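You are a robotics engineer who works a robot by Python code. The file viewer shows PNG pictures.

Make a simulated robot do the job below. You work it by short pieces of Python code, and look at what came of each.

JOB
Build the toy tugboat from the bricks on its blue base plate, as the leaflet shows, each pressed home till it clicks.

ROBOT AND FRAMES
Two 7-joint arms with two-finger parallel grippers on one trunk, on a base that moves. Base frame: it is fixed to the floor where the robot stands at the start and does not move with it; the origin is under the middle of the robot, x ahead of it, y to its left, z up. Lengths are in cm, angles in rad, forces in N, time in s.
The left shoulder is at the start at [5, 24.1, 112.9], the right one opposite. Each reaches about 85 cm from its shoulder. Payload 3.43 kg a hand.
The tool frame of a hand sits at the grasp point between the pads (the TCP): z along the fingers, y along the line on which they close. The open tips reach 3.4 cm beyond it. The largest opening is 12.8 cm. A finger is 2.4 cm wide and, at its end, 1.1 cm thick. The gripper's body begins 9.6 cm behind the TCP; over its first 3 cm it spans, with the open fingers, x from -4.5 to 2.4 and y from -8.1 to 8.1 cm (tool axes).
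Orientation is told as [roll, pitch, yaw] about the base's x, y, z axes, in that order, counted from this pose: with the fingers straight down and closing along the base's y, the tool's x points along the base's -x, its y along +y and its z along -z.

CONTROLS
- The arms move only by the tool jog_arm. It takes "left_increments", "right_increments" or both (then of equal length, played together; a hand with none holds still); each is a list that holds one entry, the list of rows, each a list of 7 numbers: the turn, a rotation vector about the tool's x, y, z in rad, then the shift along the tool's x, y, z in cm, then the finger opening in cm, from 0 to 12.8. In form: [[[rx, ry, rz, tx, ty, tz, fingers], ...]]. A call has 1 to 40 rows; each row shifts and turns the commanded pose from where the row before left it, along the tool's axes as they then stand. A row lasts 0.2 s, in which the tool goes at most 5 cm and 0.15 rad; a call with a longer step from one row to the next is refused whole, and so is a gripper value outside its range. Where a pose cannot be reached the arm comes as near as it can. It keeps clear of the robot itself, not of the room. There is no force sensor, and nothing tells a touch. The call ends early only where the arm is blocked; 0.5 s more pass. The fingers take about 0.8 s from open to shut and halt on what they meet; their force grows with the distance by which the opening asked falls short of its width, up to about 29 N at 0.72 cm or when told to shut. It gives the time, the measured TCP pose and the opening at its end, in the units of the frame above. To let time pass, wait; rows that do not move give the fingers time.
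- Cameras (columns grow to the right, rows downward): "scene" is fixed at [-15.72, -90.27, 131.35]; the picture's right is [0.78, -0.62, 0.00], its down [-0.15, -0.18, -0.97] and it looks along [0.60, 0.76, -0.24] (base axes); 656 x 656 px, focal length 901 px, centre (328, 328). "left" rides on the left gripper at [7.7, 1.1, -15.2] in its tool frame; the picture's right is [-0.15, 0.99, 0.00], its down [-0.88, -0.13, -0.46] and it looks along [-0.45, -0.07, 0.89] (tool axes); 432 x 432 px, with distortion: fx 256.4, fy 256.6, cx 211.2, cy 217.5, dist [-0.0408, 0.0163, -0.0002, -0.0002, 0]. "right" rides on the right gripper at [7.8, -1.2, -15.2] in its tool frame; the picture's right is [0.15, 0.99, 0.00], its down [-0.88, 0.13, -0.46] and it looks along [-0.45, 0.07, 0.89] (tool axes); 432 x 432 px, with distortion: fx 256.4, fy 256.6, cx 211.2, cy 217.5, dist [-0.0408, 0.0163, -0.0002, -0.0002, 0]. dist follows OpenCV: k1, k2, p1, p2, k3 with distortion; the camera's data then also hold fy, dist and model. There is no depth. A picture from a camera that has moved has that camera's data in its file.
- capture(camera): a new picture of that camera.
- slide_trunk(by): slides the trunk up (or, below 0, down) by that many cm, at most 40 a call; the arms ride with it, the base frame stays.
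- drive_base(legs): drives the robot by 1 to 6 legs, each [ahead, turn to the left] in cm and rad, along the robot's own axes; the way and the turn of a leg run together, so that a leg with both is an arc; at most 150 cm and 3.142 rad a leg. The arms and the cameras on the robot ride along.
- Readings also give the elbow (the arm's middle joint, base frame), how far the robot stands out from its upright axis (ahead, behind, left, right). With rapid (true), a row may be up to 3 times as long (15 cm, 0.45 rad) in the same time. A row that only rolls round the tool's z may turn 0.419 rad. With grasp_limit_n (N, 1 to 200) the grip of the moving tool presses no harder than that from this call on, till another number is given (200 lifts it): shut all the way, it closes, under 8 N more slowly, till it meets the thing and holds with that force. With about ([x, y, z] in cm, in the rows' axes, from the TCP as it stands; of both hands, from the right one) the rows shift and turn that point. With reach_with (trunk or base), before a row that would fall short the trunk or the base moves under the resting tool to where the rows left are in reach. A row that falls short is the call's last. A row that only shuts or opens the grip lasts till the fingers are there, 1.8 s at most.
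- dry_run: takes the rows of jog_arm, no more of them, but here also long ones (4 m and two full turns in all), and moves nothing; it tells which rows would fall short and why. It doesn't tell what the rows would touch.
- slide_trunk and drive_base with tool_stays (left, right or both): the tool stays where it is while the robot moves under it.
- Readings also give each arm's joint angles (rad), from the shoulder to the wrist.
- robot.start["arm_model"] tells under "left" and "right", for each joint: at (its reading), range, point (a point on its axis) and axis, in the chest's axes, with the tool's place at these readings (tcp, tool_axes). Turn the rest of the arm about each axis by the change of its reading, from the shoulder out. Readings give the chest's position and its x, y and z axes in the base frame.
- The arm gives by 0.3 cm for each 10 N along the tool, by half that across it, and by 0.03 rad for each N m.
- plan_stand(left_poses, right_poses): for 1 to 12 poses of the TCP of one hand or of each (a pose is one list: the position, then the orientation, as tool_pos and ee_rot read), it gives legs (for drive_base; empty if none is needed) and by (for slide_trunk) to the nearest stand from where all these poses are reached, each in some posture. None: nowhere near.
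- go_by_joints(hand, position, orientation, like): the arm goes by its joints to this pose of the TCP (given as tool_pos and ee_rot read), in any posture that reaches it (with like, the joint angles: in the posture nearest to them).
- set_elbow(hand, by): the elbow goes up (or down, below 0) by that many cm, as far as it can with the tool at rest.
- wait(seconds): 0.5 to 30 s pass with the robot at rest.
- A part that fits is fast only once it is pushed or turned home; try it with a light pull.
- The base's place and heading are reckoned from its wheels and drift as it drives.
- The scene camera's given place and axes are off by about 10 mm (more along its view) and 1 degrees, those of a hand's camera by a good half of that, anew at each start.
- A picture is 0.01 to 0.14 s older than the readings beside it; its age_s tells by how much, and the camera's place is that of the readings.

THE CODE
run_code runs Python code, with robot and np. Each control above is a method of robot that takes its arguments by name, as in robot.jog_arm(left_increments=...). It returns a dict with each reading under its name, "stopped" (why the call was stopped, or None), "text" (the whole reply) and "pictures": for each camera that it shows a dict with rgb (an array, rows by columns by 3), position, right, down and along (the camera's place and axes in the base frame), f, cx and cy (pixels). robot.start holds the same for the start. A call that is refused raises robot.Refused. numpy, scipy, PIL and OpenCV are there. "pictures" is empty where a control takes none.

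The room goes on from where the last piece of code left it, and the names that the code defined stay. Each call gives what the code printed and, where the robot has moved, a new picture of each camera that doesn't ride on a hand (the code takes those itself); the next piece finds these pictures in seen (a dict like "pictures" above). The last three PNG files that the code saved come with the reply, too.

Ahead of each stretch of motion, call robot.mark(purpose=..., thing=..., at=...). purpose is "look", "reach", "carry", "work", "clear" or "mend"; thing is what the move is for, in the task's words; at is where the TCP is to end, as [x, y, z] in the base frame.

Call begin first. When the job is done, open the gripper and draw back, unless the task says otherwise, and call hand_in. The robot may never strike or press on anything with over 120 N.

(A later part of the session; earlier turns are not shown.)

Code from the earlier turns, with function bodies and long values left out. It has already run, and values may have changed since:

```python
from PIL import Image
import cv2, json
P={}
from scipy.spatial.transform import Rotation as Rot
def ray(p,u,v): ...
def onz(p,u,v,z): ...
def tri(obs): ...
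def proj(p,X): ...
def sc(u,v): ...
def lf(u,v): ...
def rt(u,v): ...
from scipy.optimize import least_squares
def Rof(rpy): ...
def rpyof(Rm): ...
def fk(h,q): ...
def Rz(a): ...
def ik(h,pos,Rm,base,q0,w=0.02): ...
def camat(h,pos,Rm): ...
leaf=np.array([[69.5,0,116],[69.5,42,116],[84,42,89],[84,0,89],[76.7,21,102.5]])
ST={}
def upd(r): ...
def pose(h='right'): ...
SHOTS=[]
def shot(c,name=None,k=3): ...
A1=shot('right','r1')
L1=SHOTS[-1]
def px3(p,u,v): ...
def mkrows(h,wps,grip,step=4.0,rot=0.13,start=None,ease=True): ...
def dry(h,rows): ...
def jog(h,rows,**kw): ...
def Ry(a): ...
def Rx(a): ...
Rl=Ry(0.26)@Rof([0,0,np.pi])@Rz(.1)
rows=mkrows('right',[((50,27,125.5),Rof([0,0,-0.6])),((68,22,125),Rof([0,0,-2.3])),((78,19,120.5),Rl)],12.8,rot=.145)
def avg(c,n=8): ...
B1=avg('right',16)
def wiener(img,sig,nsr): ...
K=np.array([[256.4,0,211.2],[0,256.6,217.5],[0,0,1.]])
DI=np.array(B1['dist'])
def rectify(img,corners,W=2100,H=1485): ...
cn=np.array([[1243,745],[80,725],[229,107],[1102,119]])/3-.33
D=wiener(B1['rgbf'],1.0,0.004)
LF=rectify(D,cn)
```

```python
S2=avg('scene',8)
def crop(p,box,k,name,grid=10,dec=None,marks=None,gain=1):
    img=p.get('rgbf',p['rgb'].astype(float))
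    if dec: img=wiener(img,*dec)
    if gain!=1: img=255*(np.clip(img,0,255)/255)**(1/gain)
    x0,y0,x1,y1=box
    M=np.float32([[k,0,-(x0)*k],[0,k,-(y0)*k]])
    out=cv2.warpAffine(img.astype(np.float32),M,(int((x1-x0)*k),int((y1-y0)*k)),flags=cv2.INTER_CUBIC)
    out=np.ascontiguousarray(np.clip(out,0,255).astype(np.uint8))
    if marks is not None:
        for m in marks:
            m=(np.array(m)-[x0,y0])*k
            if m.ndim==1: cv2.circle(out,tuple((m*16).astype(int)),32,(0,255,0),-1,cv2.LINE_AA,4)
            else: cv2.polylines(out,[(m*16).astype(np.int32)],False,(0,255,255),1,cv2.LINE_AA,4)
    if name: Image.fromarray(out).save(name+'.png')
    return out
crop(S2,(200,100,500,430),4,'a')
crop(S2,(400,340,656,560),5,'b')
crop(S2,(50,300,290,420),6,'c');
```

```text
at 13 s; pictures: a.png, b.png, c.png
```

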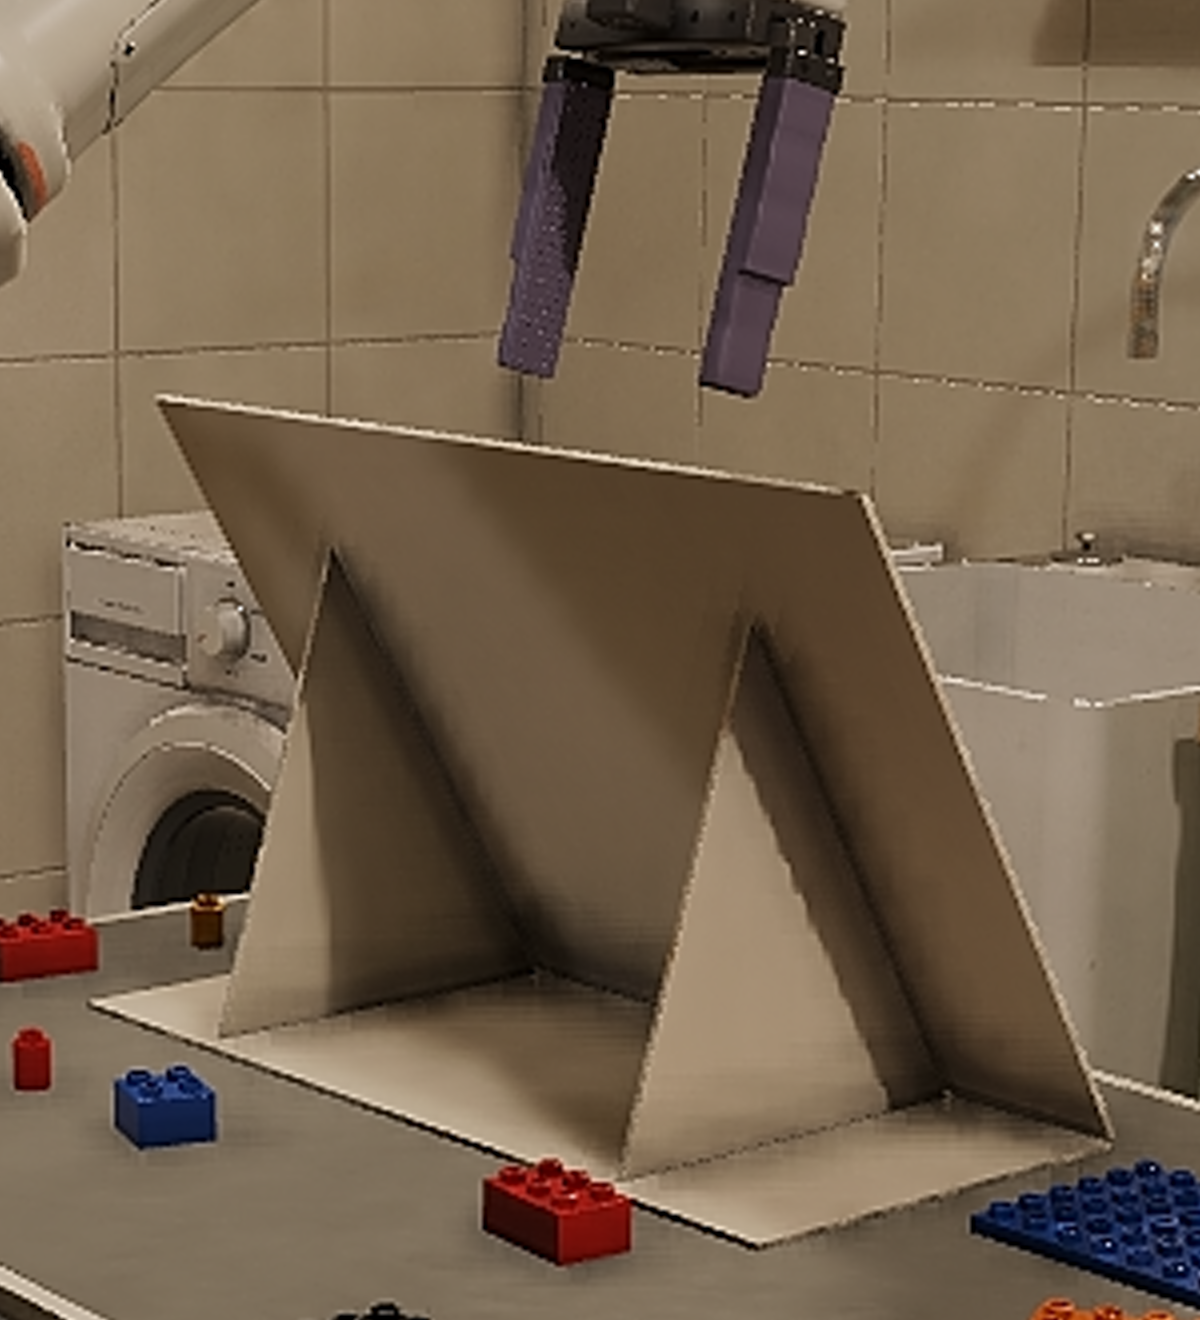

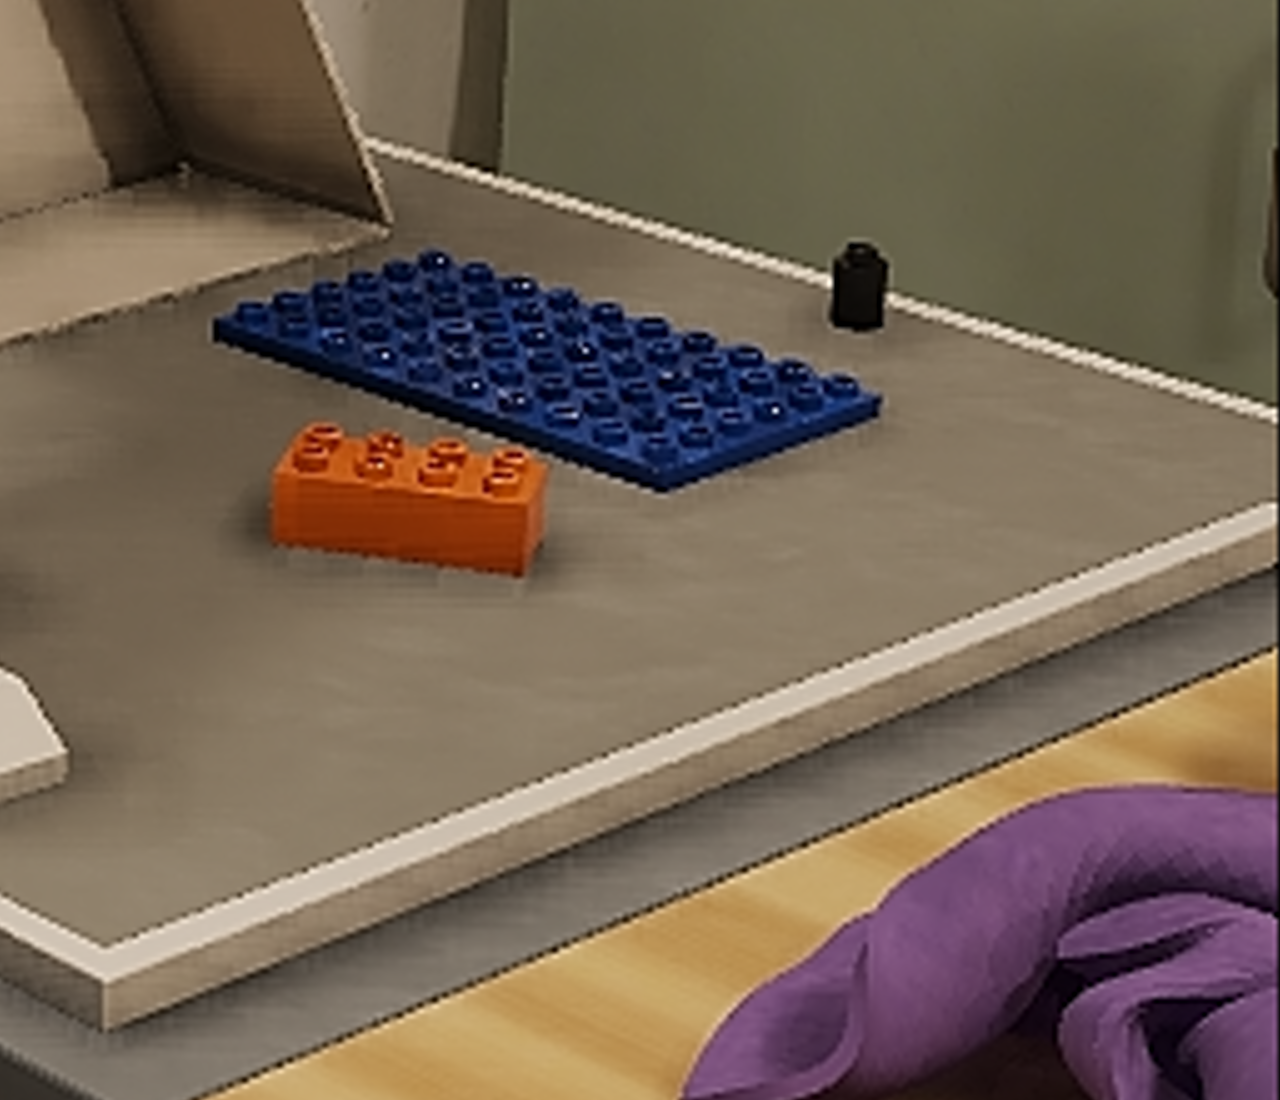

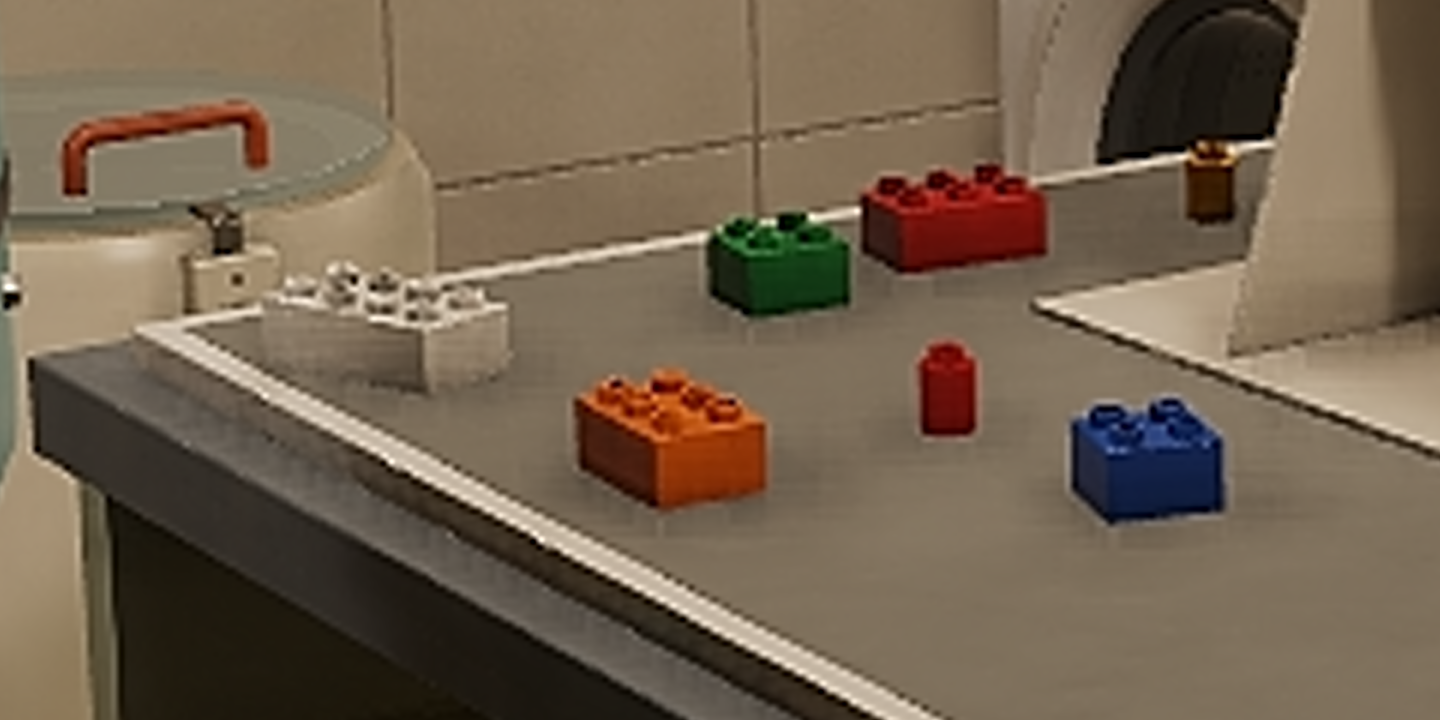

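```python
def Sx(x0,y0,k,u,v): return (x0+u/k,y0+v/k)
a_=lambda u,v:Sx(200,100,4,u,v); b_=lambda u,v:Sx(400,340,5,u,v); c_=lambda u,v:Sx(50,300,6,u,v)
d_=lambda u,v:(240+(u-2.5)/6,380+(v-2.5)/6)
t3=lambda u,v:(u/3-.33,v/3-.33)
L0=dict(P['left'],cam='left',st=robot.start);R0_=dict(P['right'],cam='right',st=robot.start)
V={'S':S2,'L0':L0,'R0':R0_,'L1':L1,'A1':A1,'B1':B1}
OBS={
'topL':{'S':a_(160,398),'B1':t3(80,725)},
'topR':{'S':a_(863,494),'B1':t3(1243,745)},
'botR':{'S':a_(1112,1136),'B1':t3(1102,119)},
'baseFR':{'S':a_(757,1245),'L0':t3(548,836)},
'baseFL':{'S':a_(88,1002),'L1':t3(78,652)},
'supL':{'S':a_(218,1037),'A1':t3(224,570),'L0':t3(997,768)},
'supR':{'S':a_(621,1178),'L0':t3(658,833)},
'trayFR':{'S':b_(105,980),'L0':t3(40,625),'R0':t3(361,659)},
'trayFL':{'S':c_(135,328),'A1':t3(642,724)},
'green':{'S':c_(779,229),'L0':t3(1218,679),'L1':t3(160,675),'A1':t3(396,707)},
'blue':{'S':c_(1147,418),'L0':t3(867,701),'A1':t3(254,398)},
'or23':{'S':c_(668,399),'L1':t3(94,452),'A1':t3(445,483)},
'white':{'S':c_(385,293),'L1':t3(260,595),'A1':t3(548,660)},
'redB':{'S':c_(953,187),'L1':t3(123,732)},
'redA':{'S':a_(557,1180),'L0':t3(601,788)},
'redr':{'S':c_(947,348),'L1':t3(27,516),'A1':t3(334,519)},
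'brown':{'S':c_(1211,146),'L1':t3(57,773),'B1':t3(158,297)},
'blackp':{'S':d_(275,330),'L0':t3(485,625),'R0':t3(826,777)},
'slope':{'S':d_(895,562),'L0':t3(183,677),'R0':t3(518,757)},
'orA':{'S':d_(770,368),'R0':t3(651,829)},
'orB':{'S':b_(412,452),'L0':t3(330,876)},
}
ZH={'baseFR':.2,'baseFL':.2,'supL':.2,'supR':.2,'green':2.15,'blue':2.15,'or23':2.15,'white':2.15,'redB':2.15,'redA':2.15,'redr':2.3,'brown':2.3,'blackp':.87,'slope':2.3,'orA':2.15,'orB':2.15}
FING=[((1.2,-6.4,3.4),t3(420,510)),((-1.2,-6.4,3.4),t3(422,590)),((1.2,6.4,3.4),t3(915,577)),((-1.2,6.4,3.4),t3(893,652))]
c0=camat('right',np.zeros(3),np.eye(3))
for X,uv in FING: print(proj(c0,X),uv)
names=list(OBS)
def adj(p,d):
    q=dict(p);C=np.stack([p['right'],p['down'],p['along']],1)
    q['position']=p['position']+C@d[:3];C=C@Rot.from_rotvec(d[3:]).as_matrix()
    q['right'],q['down'],q['along']=C.T;return q
def planar(p,d,c=np.array([7.5,15,0])):
    q=dict(p);B=Rz(d[2]);q['position']=B@(p['position']-c)+c+[d[0],d[1],0]
    for k in('right','down','along'): q[k]=B@p[k]
    return q
def cams(x):
    D={'scene':x[0:6],'right':x[6:12],'left':x[12:18]}
    out={k:adj(p,D[p['cam']]) for k,p in V.items()}
    for k in('L0','R0'): out[k]=planar(out[k],x[18:21])
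    return out
pB,RB=pose()
def res(x):
    C=cams(x);zt=x[21];X=x[22:].reshape(-1,3);r=[]
    for n,Xn in zip(names,X):
        for k,uv in OBS[n].items(): r+=list((proj(C[k],Xn)[0]-uv)/0.7)
        if n in ZH: r.append((Xn[2]-zt-ZH[n])/.12)
    r+=list((proj(C['S'],pB+RB@[0,6.6,3.4])[0]-a_(526,371))/.7)+list((proj(C['S'],pB+RB@[0,-6.95,3.4])[0]-a_(729,389))/.7)
    r+=list(x[0:6]/[1,1,2,.015,.015,.015])+list(x[6:12]/[.4,.4,.5,.008,.008,.008])+list(x[12:18]/[.4,.4,.5,.008,.008,.008])+list(x[18:21]/[1,1,.02])
    return np.array(r)
x0=np.r_[np.zeros(21),88.5,np.concatenate([tri([(V[k],*uv) for k,uv in OBS[n].items()])[0] for n in names])]
s=least_squares(res,x0,loss='soft_l1');x=s.x
np.set_printoptions(precision=3)
print('rms',np.sqrt(np.mean(s.fun**2)),'scene',x[:6],'right',x[6:12],'left',x[12:18],'odo',x[18:21],'zt',x[21])
np.set_printoptions(precision=2)
C=cams(x);PT=dict(zip(names,x[22:].reshape(-1,3)))
for n in names: print(n,PT[n],[ (k,(proj(C[k],PT[n])[0]-uv).round(1).tolist()) for k,uv in OBS[n].items()])
SC=C['S'];zt=x[21]
for n,uv in dict(s00=b_(252,308),s05=b_(433,257),s95=b_(843,380),s90=b_(657,443)).items(): print(n,onz(SC,*uv,zt+1.05))
print('black',onz(SC,*b_(860,248),zt+2.3))
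for uv,y in [(a_(752,615),PT['supR'][1]),(a_(332,545),PT['supL'][1])]:
    o,d=ray(SC,*uv);print('apex',o+d*(y-o[1])/d[1])
for X,uv in FING: print(proj(adj(c0,x[6:12]),X),uv)
```

```text
[[130.85 171.67]] (139.67, 169.67)
[[130.6  200.63]] (140.33666666666664, 196.33666666666664)
[[295.17 195.23]] (304.67, 192.00333333333333)
[[286.64 221.85]] (297.3366666666667, 217.00333333333333)
rms 8.339001525508737 scene [-0.062  0.635 -0.676 -0.004  0.005 -0.005] right [-0.76  -0.159  0.2   -0.017  0.001 -0.003] left [ 0.188  0.166 -0.228  0.    -0.003 -0.002] odo [ 1.091 -0.978 -0.024] zt 88.98266302598137
topL [ 68.22  39.23 115.44] [('S', [-0.4, -0.9]), ('B1', [0.2, -0.4])]
topR [ 69.68  -2.34 115.38] [('S', [0.1, -0.0]), ('B1', [-0.1, 0.0])]
botR [84.61 -1.66 89.46] [('S', [-0.1, 0.0]), ('B1', [0.0, -0.0])]
baseFR [65.86 -2.07 89.16] [('S', [0.2, -0.3]), ('L0', [0.0, -0.4])]
baseFL [64.28 39.54 89.22] [('S', [0.3, -0.1]), ('L1', [0.5, -0.2])]
supL [65.65 31.5  89.19] [('S', [0.1, 0.0]), ('A1', [2.1, -0.0]), ('L0', [-0.2, 1.2])]
supR [66.75  6.35 89.23] [('S', [0.4, 0.0]), ('L0', [0.3, -1.0])]
trayFR [ 42.95 -31.95  88.99] [('S', [0.1, -0.3]), ('L0', [0.6, 0.1]), ('R0', [-0.3, -1.4])]
trayFL [42.9  53.92 88.86] [('S', [-0.1, 0.0]), ('A1', [-0.2, -0.0])]
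green [59.01 44.97 91.12] [('S', [0.1, 0.1]), ('L0', [-0.1, -0.2]), ('L1', [-0.5, -0.1]), ('A1', [0.3, 0.6])]
blue [56.7  21.96 91.15] [('S', [-0.2, 0.4]), ('L0', [0.6, -0.3]), ('A1', [-1.4, -0.2])]
or23 [47.84 30.98 91.17] [('S', [0.1, 0.2]), ('L1', [-0.1, 0.1]), ('A1', [0.2, 0.0])]
white [46.78 45.32 91.12] [('S', [0.3, 0.0]), ('L1', [-0.2, -0.6]), ('A1', [0.5, 0.8])]
redB [65.91 46.55 91.12] [('S', [0.3, -0.4]), ('L1', [0.4, -0.4])]
redA [60.87  3.09 91.14] [('S', [-0.2, 0.2]), ('L0', [-0.1, 0.5])]
redr [55.87 30.59 91.24] [('S', [-0.7, 0.3]), ('L1', [-0.8, -0.1]), ('A1', [-0.3, 0.5])]
brown [74.55 45.54 91.22] [('S', [0.1, 0.2]), ('L1', [-0.5, 0.3]), ('B1', [-0.2, 0.3])]
blackp [47.7  -2.17 89.81] [('S', [-0.0, 0.0]), ('L0', [-0.5, 0.2]), ('R0', [0.5, 0.1])]
slope [ 47.41 -22.13  91.29] [('S', [-0.1, -0.2]), ('L0', [1.0, 0.3]), ('R0', [-1.4, -0.7])]
orA [ 52.27 -13.03  91.16] [('S', [-0.0, 0.2]), ('R0', [0.0, 0.1])]
orB [ 66.13 -19.07  91.14] [('S', [-0.3, 0.3]), ('L0', [-0.1, 2.2])]
s00 [73.79 -6.23 90.03]
s05 [81.5  -6.17 90.03]
s95 [ 82.13 -20.39  90.03]
s90 [ 74.15 -20.48  90.03]
black [ 88.99 -15.72  91.28]
apex [ 72.62   6.35 109.8 ]
apex [ 71.7   31.5  109.59]
[[139.7  168.55]] (139.67, 169.67)
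[[139.   197.86]] (140.33666666666664, 196.33666666666664)
[[305.49 192.93]] (304.67, 192.00333333333333)
[[296.13 219.67]] (297.3366666666667, 217.00333333333333)
at 13 s; pictures: none, as the robot has not moved
```

```python
def res(x):
    C=cams(x);zt=x[21];X=x[22:].reshape(-1,3);r=[]
    for n,Xn in zip(names,X):
        for k,uv in OBS[n].items(): r+=list((proj(C[k],Xn)[0]-uv)/0.7)
        if n in ZH: r.append((Xn[2]-zt-ZH[n])/.12)
    r+=list((proj(C['S'],pB+RB@[0,-6.7,3.4])[0]-a_(526,371))/.7)+list((proj(C['S'],pB+RB@[0,6.95,3.4])[0]-a_(729,389))/.7)
    cc=adj(c0,x[6:12])
    for X_,uv in FING: r+=list((proj(cc,X_)[0]-uv)/1.5)
    r+=list(x[0:6]/[1,1,2,.015,.015,.015])+list(x[6:12]/[.4,.4,.5,.008,.008,.008])+list(x[12:18]/[.4,.4,.5,.008,.008,.008])+list(x[18:21]/[1,1,.02])
    return np.array(r)
s=least_squares(res,x,loss='soft_l1');x=s.x
np.set_printoptions(precision=3)
print('rms',np.sqrt(np.mean(s.fun**2)),'scene',x[:6],'right',x[6:12],'left',x[12:18],'odo',x[18:21],'zt',x[21])
np.set_printoptions(precision=2)
C=cams(x);PT=dict(zip(names,x[22:].reshape(-1,3)))
for n in names: print(n,PT[n])
SC=C['S'];zt=x[21];XB=x.copy()
for n,uv in dict(s00=b_(252,308),s05=b_(433,257),s95=b_(843,380),s90=b_(657,443)).items(): print(n,onz(SC,*uv,zt+1.05))
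print('black',onz(SC,*b_(860,248),zt+2.3))
print(proj(SC,pB+RB@[0,-6.7,3.4])[0]-a_(526,371),proj(SC,pB+RB@[0,6.95,3.4])[0]-a_(729,389))
# bottom corners of bricks -> orientation
BC={'redA':[a_(484,1232),a_(560,1264),a_(631,1251)],'redB':[c_(864,253),c_(901,272),c_(1047,255)],'green':[c_(710,294),c_(755,315),c_(850,304)],'blue':[c_(1073,490),c_(1113,524),c_(1225,512)],'white':[c_(263,362),c_(427,392),c_(510,372)],'orB':[b_(273,544),b_(524,576),b_(546,535)],
'red22':[d_(481,510),d_(580,556),d_(698,518)],'orA':[d_(700,478),d_(820,532),d_(933,494)],'blackp':[d_(116,375),d_(203,414),d_(438,350)],'slope':[d_(805,680),d_(913,738),d_(1043,700)],'plate':[b_(214,339),b_(665,493),b_(880,414)]}
for n,u in BC.items():
    X=np.array([onz(SC,*q,zt) for q in u]);d1=X[1]-X[0];d2=X[2]-X[1]
    print(n,X[:,:2].round(2).tolist(),'len',np.linalg.norm(d1).round(2),np.linalg.norm(d2).round(2),'ang',np.degrees(np.arctan2(d1[1],d1[0])).round(1),np.degrees(np.arctan2(d2[1],d2[0])).round(1))
```

```text
rms 0.7200773750138733 scene [-0.871  0.256 -0.796 -0.005  0.011 -0.002] right [-0.76  -0.113 -0.002 -0.019 -0.     0.001] left [ 0.144  0.271 -0.411 -0.002 -0.005 -0.   ] odo [ 0.943 -0.689 -0.028] zt 89.27516787484376
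topL [ 68.43  39.22 115.69]
topR [ 69.66  -2.32 115.61]
botR [84.55 -1.74 89.63]
baseFR [65.67 -2.16 89.44]
baseFL [64.37 39.45 89.5 ]
supL [65.67 31.39 89.48]
supR [66.61  6.25 89.52]
trayFR [ 42.59 -31.86  89.29]
trayFL [43.03 53.85 89.23]
green [59.1  44.88 91.41]
blue [56.66 21.9  91.45]
or23 [47.85 30.95 91.48]
white [46.88 45.28 91.44]
redB [66.04 46.45 91.41]
redA [60.72  3.03 91.43]
redr [55.89 30.54 91.54]
brown [74.72 45.46 91.49]
blackp [47.53 -2.13 90.11]
slope [ 47.1  -22.09  91.59]
orA [ 52.02 -13.02  91.45]
orB [ 65.82 -19.16  91.42]
s00 [73.49 -6.44 90.33]
s05 [81.15 -6.47 90.33]
s95 [ 81.68 -20.67  90.33]
s90 [ 73.75 -20.69  90.33]
black [ 88.52 -16.09  91.58]
[ 1.36 -0.26] [-0.02  0.17]
redA [[59.16, 5.15], [59.11, 0.85], [61.95, 0.36]] len 4.3 2.88 ang -90.6 -9.9
redB [[63.8, 48.13], [63.53, 45.52], [68.04, 44.52]] len 2.62 4.62 ang -96.0 -12.5
green [[57.81, 46.81], [57.69, 43.96], [60.48, 43.32]] len 2.85 2.86 ang -92.3 -13.0
blue [[55.67, 23.89], [54.89, 20.81], [57.71, 19.89]] len 3.18 2.96 ang -104.2 -18.1
white [[44.34, 48.1], [46.6, 42.52], [49.32, 42.92]] len 6.02 2.75 ang -68.0 8.3
orB [[62.6, -17.58], [65.92, -22.92], [68.5, -21.45]] len 6.29 2.97 ang -58.1 29.7
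red22 [[46.07, -11.07], [46.15, -14.1], [49.22, -14.08]] len 3.03 3.07 ang -88.5 0.4
orA [[50.61, -12.52], [50.65, -16.13], [53.76, -16.08]] len 3.61 3.11 ang -89.4 0.9
blackp [[44.57, -0.41], [44.72, -3.39], [50.89, -3.49]] len 2.99 6.17 ang -87.1 -0.9
slope [[45.73, -21.2], [45.59, -24.3], [48.59, -24.58]] len 3.1 3.01 ang -92.6 -5.5
plate [[72.92, -5.55], [73.25, -21.42], [82.7, -21.22]] len 15.88 9.45 ang -88.8 1.2
at 13 s; pictures: none, as the robot has not moved
```

```python
def quadpts(a,b,c,d,n=24):
    s,t=np.meshgrid(np.linspace(0,1,n),np.linspace(0,1,n));s=s.ravel()[:,None];t=t.ravel()[:,None]
    a,b,c,d=map(np.array,(a,b,c,d));return (a*(1-s)+b*s)*(1-t)+(d*(1-s)+c*s)*t
STAND=np.vstack([quadpts(PT['topR'],PT['topL'],PT['botR']+PT['topL']-PT['topR'],PT['botR'],45),
 quadpts(PT['supR'],(72.7,6.3,110),(72.7,6.3,110),(84,6.5,89.5)),quadpts(PT['supL'],(71.8,31.4,110),(71.8,31.4,110),(83.3,31.6,89.5))])
def boxd(X,lo,hi): return np.linalg.norm(np.maximum(0,np.maximum(np.array(lo)-X,X-np.array(hi))),axis=1).min()
def segd(X,a,b):
    t=np.clip((X-a)@(b-a)/((b-a)@(b-a)),0,1);return np.linalg.norm(X-a-t[:,None]*(b-a),axis=1).min()
def basenow():
    ax=np.array(ST['chest axes']);c=ST['chest position'];return (c[0],c[1],np.arctan2(ax[0][1],ax[0][0]),c[2])
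def clear(h,rows,base=None,start=None,q=None,verbose=False):
    p,Rm=start if start else pose(h);q=np.array(ST[h+'_joint angles']) if q is None else q;base=base or basenow();out=[]
    for r in rows:
        p=p+Rm@np.array(r[3:6]);Rm=Rm@Rot.from_rotvec(r[:3]).as_matrix();w=r[6]/2+1.7
        X=(STAND-p)@Rm
        q,e,pts=ik(h,p,Rm,base,q)
        out.append([boxd(X,(-1.2,-w,-9.6),(1.2,w,3.4)),boxd(X,(-4.5,-8.1,-15),(2.4,8.1,-9.6)),boxd(X,(2,-4.5,-19),(11,2.5,-13)),segd(X,np.array([0,0,-15.]),np.array([0,0,-24.]))-4.5,segd(STAND,pts[3],pts[5])-5,-e])
    out=np.array(out)
    if verbose: print(out)
    print('clear fingers,body,cam,wrist,forearm,-ikerr',out.min(0),'at',out.argmin(0),'q_end',q)
    return q
def Y(deg): return Rof([0,0,np.radians(deg)])
rows=mkrows('right',[((70,16,124),Y(150),10),((58,9,120),Y(115),8),((56.5,3.5,101),Y(86),6.5)],6.5)
print(len(rows),dry('right',rows));q=clear('right',rows)
rows2=mkrows('right',[((60.7,3,97),Y(86)),((60.7,3,93.4),Y(86))],5.5,step=2,start=(np.array((56.5,3.5,101)),Y(86)))
clear('right',rows2,start=(np.array((56.5,3.5,101)),Y(86)),q=q)
print(proj(camat('right',(56.5,3.5,101),Y(86)),[PT['redA'],PT['blackp'],(77.5,-13.6,90),PT['blue']]))
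```

```text
15 every row is in reach
clear fingers,body,cam,wrist,forearm,-ikerr [ 3.82  4.49  8.7   8.49 10.79 -0.  ] at [ 6 14 14 14 14  0] q_end [ 0.93  2.48 -1.28  2.42 -1.32  1.12  2.66]
clear fingers,body,cam,wrist,forearm,-ikerr [ 2.78  1.53  4.53  4.3   3.9  -0.  ] at [4 4 2 3 4 4] q_end [ 0.88  2.26 -1.49  2.24 -1.51  0.95  2.69]
[[170.16 166.06]
 [309.24 121.22]
 [-60.19 -84.84]
 [199.88 307.  ]]
at 13 s; pictures: scene
```

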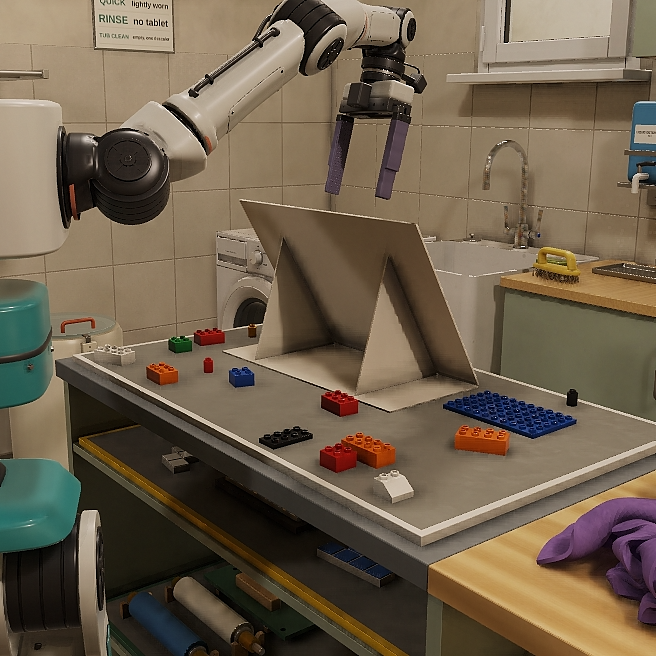

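```python
rows=mkrows('right',[((70,16,124.5),Y(150),10),((58,9,120),Y(115),8),((57,5.5,100.5),Y(86),6)],6)
print(dry('right',rows));q=clear('right',rows)
robot.mark(purpose='reach',thing='red 2x3 brick',at=[60.7,3,93.4])
jog('right',rows)
H1=avg('right',8);S3=avg('scene',4)
crop(H1,(0,0,432,320),3,'a');
```

```text
every row is in reach
clear fingers,body,cam,wrist,forearm,-ikerr [ 4.16  3.94  8.14  7.93 10.04 -0.  ] at [ 6 14 14 14 14  0] q_end [ 0.79  2.43 -1.2   2.41 -1.3   1.04  2.72]
t 16.2 [57.18, 5.39, 100.22] [-0.009, 0.0, 1.501] grip 6.03 elb [43.12, -19.2, 134.73] q [1.014, 2.37, -1.297, 2.414, -1.407, 1.194, 2.775]
at 16 s; pictures: scene, a.png
```

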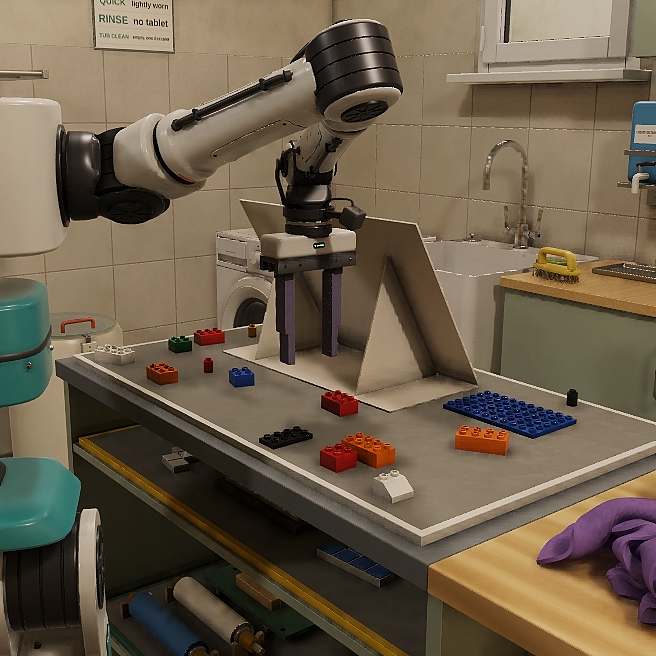

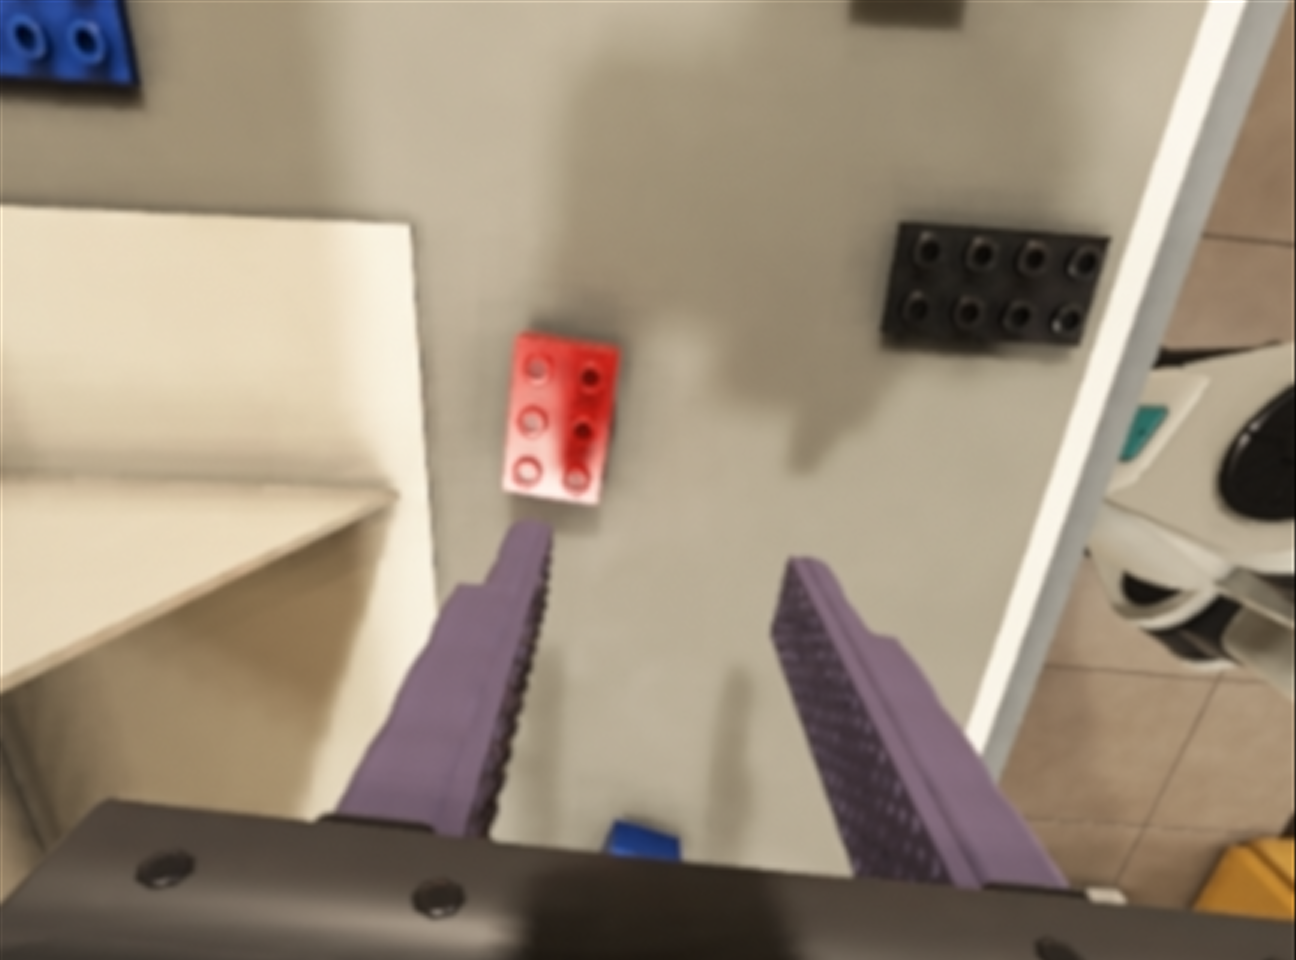

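```python
from scipy.ndimage import map_coordinates, gaussian_filter
PITCH=1.6;BH=1.92;PH=0.64;SH=0.36;SR=0.48
DR=XB[6:12].copy()
def cal(p):
    return adj(p,DR if p['cam']=='right' else DS)
DS=XB[:6].copy()
def wire(nx,ny,h,pos,yaw,Rm=None,studs=True,bottom=True):
    """brick with nx studs along its own x, ny along y; pos = centre of underside"""
    B=Rz(yaw) if Rm is None else Rm;a=nx*PITCH/2-.015;b=ny*PITCH/2-.015;L=[]
    sq=np.array([[-a,-b],[a,-b],[a,b],[-a,b],[-a,-b]])
    L.append(np.c_[sq,np.full(5,h)])
    if bottom:
        L.append(np.c_[sq,np.zeros(5)])
        for s in sq[:4]: L.append(np.array([[*s,0],[*s,h]]))
    if studs:
        t=np.linspace(0,2*np.pi,17)
        for i in range(nx):
            for j in range(ny):
                L.append(np.c_[(i-(nx-1)/2)*PITCH+SR*np.cos(t),(j-(ny-1)/2)*PITCH+SR*np.sin(t),np.full(17,h+SH)])
    return [l@B.T+pos for l in L]
def fingers(p,Rm,w):
    L=[]
    for s in(-1,1):
        y0=s*w/2;y1=s*(w/2+1.1)
        L.append(np.array([[1.2,y0,-1],[1.2,y0,3.4],[1.2,y1,3.4],[1.2,y1,-1]]));L.append(np.array([[1.2,y0,3.4],[-1.2,y0,3.4],[-1.2,y0,-1]]))
    return [l@Rm.T+p for l in L]
def pr(c,L): return [proj(c,l) for l in L]
def stp(p): return np.array(p['st']['right_tool_pos']),Rof(p['st']['right_ee_rot'])
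c=cal(H1)
print([onz(c,u/3,v/3,zt+BH) for u,v in [(518,331),(620,345),(598,504),(503,491)]])
print([onz(c,u/3,v/3,zt+PH) for u,v in [(901,222),(1110,238),(1079,346),(881,336)]])
print('plate corner',onz(c,140/3,92/3,zt),'stand',onz(c,411/3,225/3,zt+.2),onz(c,400/3,494/3,zt+.2))
W=wire(2,3,BH,np.array([60.7,3,zt]),np.radians(-5))+wire(4,2,PH,np.array([47.6,-2.1,zt]),0)+wire(6,10,PH,np.array([77.7,-13.5,zt]),.02)+fingers(*stp(H1),6.03)
crop(H1,(130,60,390,250),5,'a',marks=pr(c,W))
crop(S3,(250,330,380,460),9,'b',marks=pr(cal(S3),W));
```

```text
[array([61.67, -0.08, 91.2 ]), array([58.66,  0.08, 91.2 ]), array([59.04,  4.96, 91.2 ]), array([62.11,  4.77, 91.2 ])]
[array([50.74, -3.82, 89.92]), array([44.48, -3.95, 89.92]), array([44.38, -0.95, 89.92]), array([50.64, -0.7 , 89.92])]
plate corner [72.67 -5.46 89.28] stand [65.12 -2.64 89.48] [65.95  5.67 89.48]
at 16 s; pictures: a.png, b.png
```

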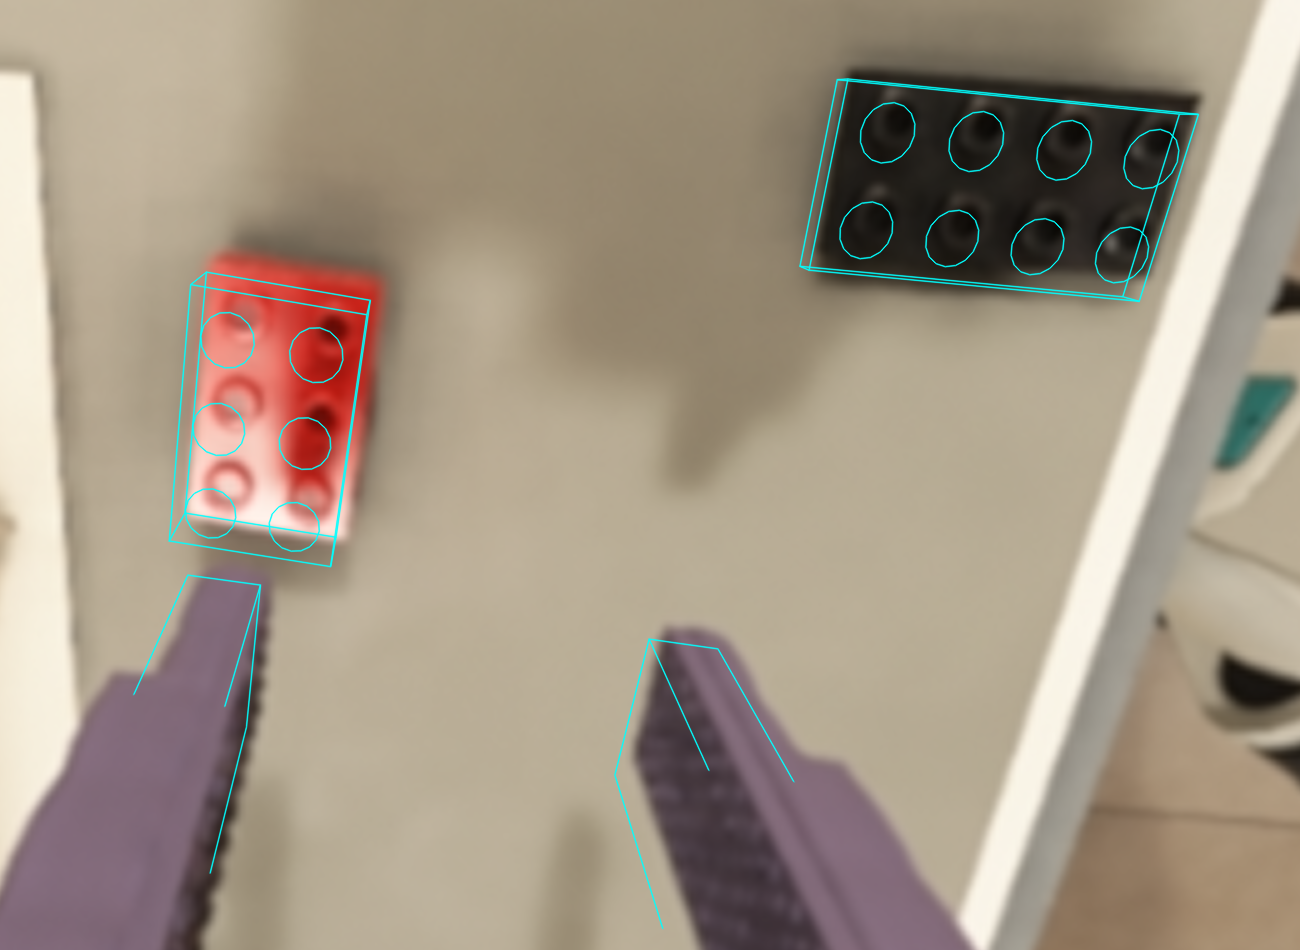

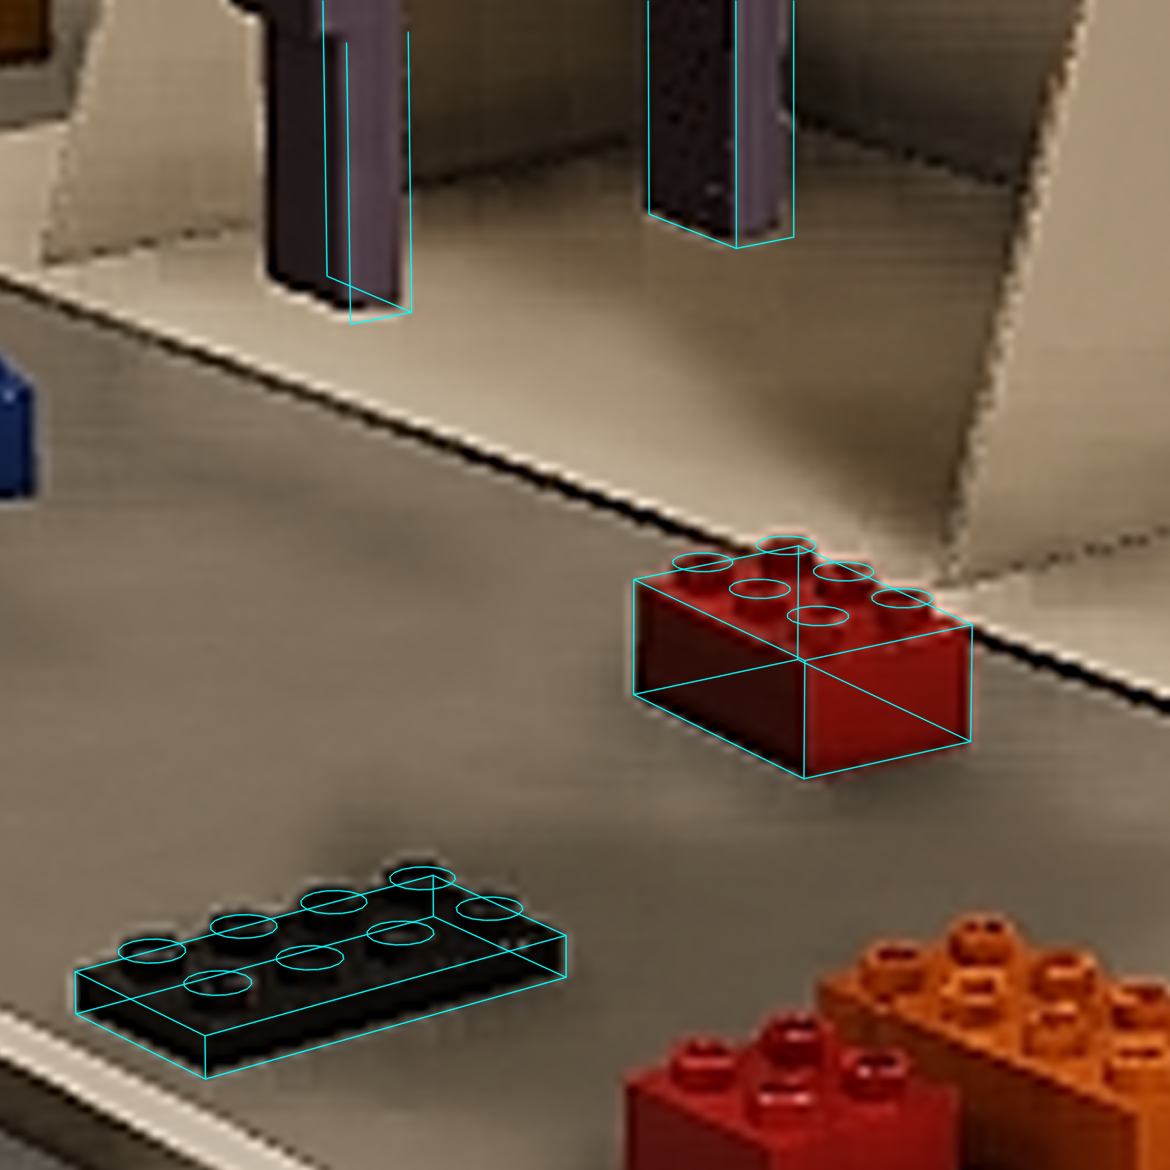

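```python
from scipy.spatial import ConvexHull
def shape(kind):
    g=.015
    if kind=='round':
        t=np.linspace(0,2*np.pi,16,endpoint=False);r=.785
        v=np.vstack([np.c_[r*np.cos(t),r*np.sin(t),np.zeros(16)],np.c_[r*np.cos(t),r*np.sin(t),np.full(16,BH)]]);st=[(0,0)];h=BH
    elif kind=='slope':   # descends toward own -y
        a=PITCH-g;v=np.array([[s*a,y,z] for s in(-1,1) for y,z in[(-a,0),(a,0),(a,BH),(0,BH),(-a,.42)]]);st=[(-.8,.8),(.8,.8)];h=BH
    else:
        nx,ny,h=kind;a=nx*PITCH/2-g;b=ny*PITCH/2-g
        v=np.array([[i*a,j*b,k*h] for i in(-1,1) for j in(-1,1) for k in(0,1)]);st=[((i-(nx-1)/2)*PITCH,(j-(ny-1)/2)*PITCH) for i in range(nx) for j in range(ny)]
    eq=np.unique(ConvexHull(v).equations.round(5),axis=0);on=np.abs(v@eq[:,:3].T+eq[:,3])<1e-3
    E=[(i,j,np.where(on[i]&on[j])[0]) for i in range(len(v)) for j in range(i) if (on[i]&on[j]).sum()==2]
    return dict(v=v,eq=eq,E=E,st=np.array(st),h=h,kind=kind)
def boxeq(lo,hi): return np.array([[*(-np.eye(3)[i]),lo[i]] for i in range(3)]+[[*np.eye(3)[i],-hi[i]] for i in range(3)])
def hit(eq,o,X,grow=0):
    D=X-o;a=D@eq[:,:3].T;b=eq[:,:3]@o+eq[:,3]-grow
    with np.errstate(all='ignore'): t=-b/a
    t0=np.where(a<0,t,0).max(1);t1=np.where(a>0,t,1).min(1);t1=np.minimum(t1,1-.06/np.linalg.norm(D,axis=1))
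    return t0<t1
def hand_occ(p,Rm,w):
    out=[(boxeq((-4.5,-8.1,-15),(2.4,8.1,-9.6)),p,Rm,0)]
    for s in(-1,1):
        y=sorted([s*w/2,s*(w/2+1.1)]);y2=sorted([s*w/2,s*(w/2+1.8)])
        out+=[(boxeq((-1.2,y[0],-1),(1.2,y[1],3.4)),p,Rm,.2),(boxeq((-1.25,y2[0],-10),(1.25,y2[1],-.7)),p,Rm,.2)]
    return out
def lin(p):
    if 'lin' not in p:
        img=p.get('rgbf',p['rgb'].astype(float))
        if p['cam']=='right': img=wiener(img,0.9,0.02)
        p['lin']=(np.clip(img,0,300)/255)**1.5
    return p['lin']
def edges(p,c,sh,pos,B,occ=(),rng=2.5,seg=1.2,minc=.012):
    """returns list of (object point, image normal, measured image point, weight, is silhouette)"""
    img=lin(p);o=B.T@(c['position']-pos);front=sh['eq'][:,:3]@o+sh['eq'][:,3]>0;out=[];vis=[]
    for i,j,fs in sh['E']:
        nf=front[fs].sum()
        if nf==0: continue
        if sh['kind']=='round' and nf==2 and abs(sh['eq'][fs[0],:3]@sh['eq'][fs[1],:3])>.5: continue
        vis.append((i,j,nf==1))
    cen=proj(c,sh['v'].mean(0)@B.T+pos)[0];segs=[(proj(c,sh['v'][[i,j]]@B.T+pos)) for i,j,_ in vis]
    for k,(i,j,sil) in enumerate(vis):
        a,b=sh['v'][i],sh['v'][j];Ln=np.linalg.norm(b-a);ua,ub=segs[k];Lp=np.linalg.norm(ub-ua)
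        rd=sh['kind']=='round'
        if Lp<(1 if rd else 5): continue
        m=min(.3,2/Lp) if not rd else .15;ns=max(1,int(round(Ln/seg)));tt=np.linspace(m,1-m,ns+1)
        for t0,t1 in zip(tt[:-1],tt[1:]):
            X=a+(b-a)*np.linspace(t0,t1,9)[:,None];Wd=X@B.T+pos;ok=np.ones(9,bool)
            for eq,po,Ro,gr in occ: ok&=~hit(eq,Ro.T@(c['position']-po),(Wd-po)@Ro,gr)
            for s in sh['st']:
                if np.abs(X[:,:2]-s).max(1).min()<4: ok&=~hit(boxeq((s[0]-.5,s[1]-.5,sh['h']),(s[0]+.5,s[1]+.5,sh['h']+SH+.1)),o,X)
            if ok.sum()<4: continue
            X=X[ok];uv=proj(c,Wd[ok]);d=uv[-1]-uv[0];n=np.array([-d[1],d[0]])/np.linalg.norm(d)
            um=uv.mean(0)
            if n@(um-cen)<0: n=-n
            if uv.min()<rng+3 or uv.max()>img.shape[0]-rng-4: continue
            near=9
            for kk,(va,vb) in enumerate(segs):
                if kk==k: continue
                e=vb-va;le=np.linalg.norm(e)
                if le>5 and abs(e@n)/le<.3:
                    t=(um-va)@e/le**2
                    if -.1<t<1.1: near=min(near,np.linalg.norm(um-va-t*e))
            if near<3.2 and not sil: continue
            ss=np.arange(-rng-1,rng+1.01,.25);G=uv[:,None]+ss[None,:,None]*n
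            prof=np.stack([map_coordinates(img[...,ch],[G[...,1],G[...,0]],order=1).mean(0) for ch in range(3)],1)
            g=np.linalg.norm(prof[4:]-prof[:-4],axis=1);g=gaussian_filter(g,1.2);sm=ss[2:-2]
            ii=int(np.argmax(g*np.exp(-.5*(sm/(rng*1.3))**2)))
            while 0<ii<len(g)-1 and max(g[ii-1],g[ii+1])>g[ii]: ii+=1 if g[ii+1]>g[ii-1] else -1
            if ii==0 or ii==len(g)-1 or g[ii]<minc: continue
            off=sm[ii]+.125*(g[ii-1]-g[ii+1])/(g[ii-1]-2*g[ii]+g[ii+1])
            out.append((X.mean(0),n,um+n*off,(.5 if (near<3.2 and near>.8) else 1)*min(1,(g[ii]/.05)**.5),sil))
    return out
def eres(E,c,pos,B):
    if not E: return np.zeros(0)
    X=np.array([e[0] for e in E]);N=np.array([e[1] for e in E]);U=np.array([e[2] for e in E]);w=np.array([e[3] for e in E])
    return ((proj(c,X@B.T+pos)-U)*N).sum(1)*w
def swire(sh,pos,B,c=None):
    L=[];t=np.linspace(0,2*np.pi,17)
    front=sh['eq'][:,:3]@(B.T@(c['position']-pos))+sh['eq'][:,3]>0
    for i,j,fs in sh['E']:
        if front[fs].any() and not(sh['kind']=='round' and front[fs].all() and abs(sh['eq'][fs[0],:3]@sh['eq'][fs[1],:3])>.5): L.append(sh['v'][i]+(sh['v'][j]-sh['v'][i])*np.linspace(0,1,5)[:,None])
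    for s in sh['st']: L.append(np.c_[s[0]+SR*np.cos(t),s[1]+SR*np.sin(t),np.full(17,sh['h']+SH)])
    return pr(c,[l@B.T+pos for l in L])
OB={'plate':[shape((6,10,PH)),77.75,-13.45,.02],'redA':[shape((2,3,BH)),60.5,2.7,np.radians(-4)],'blackp':[shape((4,2,PH)),47.6,-2.2,.02],
'redB':[shape((3,2,BH)),66,46.4,np.radians(-10)],'green':[shape((2,2,BH)),59.1,44.9,np.radians(-8)],'blue':[shape((2,2,BH)),56.7,21.9,np.radians(-16)],
'white':[shape((2,4,BH)),46.9,45.3,np.radians(18)],'orB':[shape((2,4,BH)),65.7,-19.4,np.radians(31)],'orA':[shape((2,4,BH)),52.1,-13,0],'red22':[shape((2,2,BH)),47.65,-12.5,0],
'slope':[shape('slope'),47.15,-22.9,np.radians(-4)],'or23':[shape((2,3,BH)),47.85,30.95,np.radians(-8)],'redr':[shape('round'),55.9,30.5,0],'brown':[shape('round'),74.7,45.5,0],'blackr':[shape('round'),88.5,-16.1,0]}
def opose(n): o=OB[n];return np.array([o[1],o[2],zt]),Rz(o[3])
def occs(p,skip):
    out=hand_occ(*stp(p),p['st']['right_grip_width'])
    for n in OB:
        if n!=skip: out.append((OB[n][0]['eq'],*opose(n),.1))
    return out
def show(p,names,box,k,name,dec=None,gain=1,extra=[]):
    c=cal(p);M=list(extra)
    for n in names: M+=swire(OB[n][0],*opose(n),c)
    crop(p,box,k,name,marks=M,dec=dec,gain=gain)
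for n in OB:
    for p in (S3,H1):
        E=edges(p,cal(p),OB[n][0],*opose(n),occs(p,n));r=eres(E,cal(p),*opose(n))
        if E: print(n,p['cam'],len(E),'rms',np.sqrt((r**2).mean()).round(2))
show(S3,OB,(250,370,600,510),4,'a');show(S3,OB,(80,310,280,400),7,'b');show(A1,OB,(0,0,230,280),5,'c',dec=(1,.01))
```

```text
plate scene 42 rms 0.22
plate right 3 rms 1.75
redA scene 20 rms 0.78
redA right 16 rms 1.27
blackp scene 9 rms 0.78
blackp right 11 rms 1.41
redB scene 20 rms 0.34
green scene 17 rms 0.28
blue scene 18 rms 0.84
blue right 10 rms 1.68
white scene 21 rms 0.7
orB scene 25 rms 0.65
orA scene 19 rms 0.75
red22 scene 17 rms 0.48
slope scene 18 rms 1.21
or23 scene 21 rms 0.69
redr scene 14 rms 0.65
brown scene 14 rms 0.58
blackr scene 15 rms 0.69
at 16 s; pictures: a.png, b.png, c.png
```

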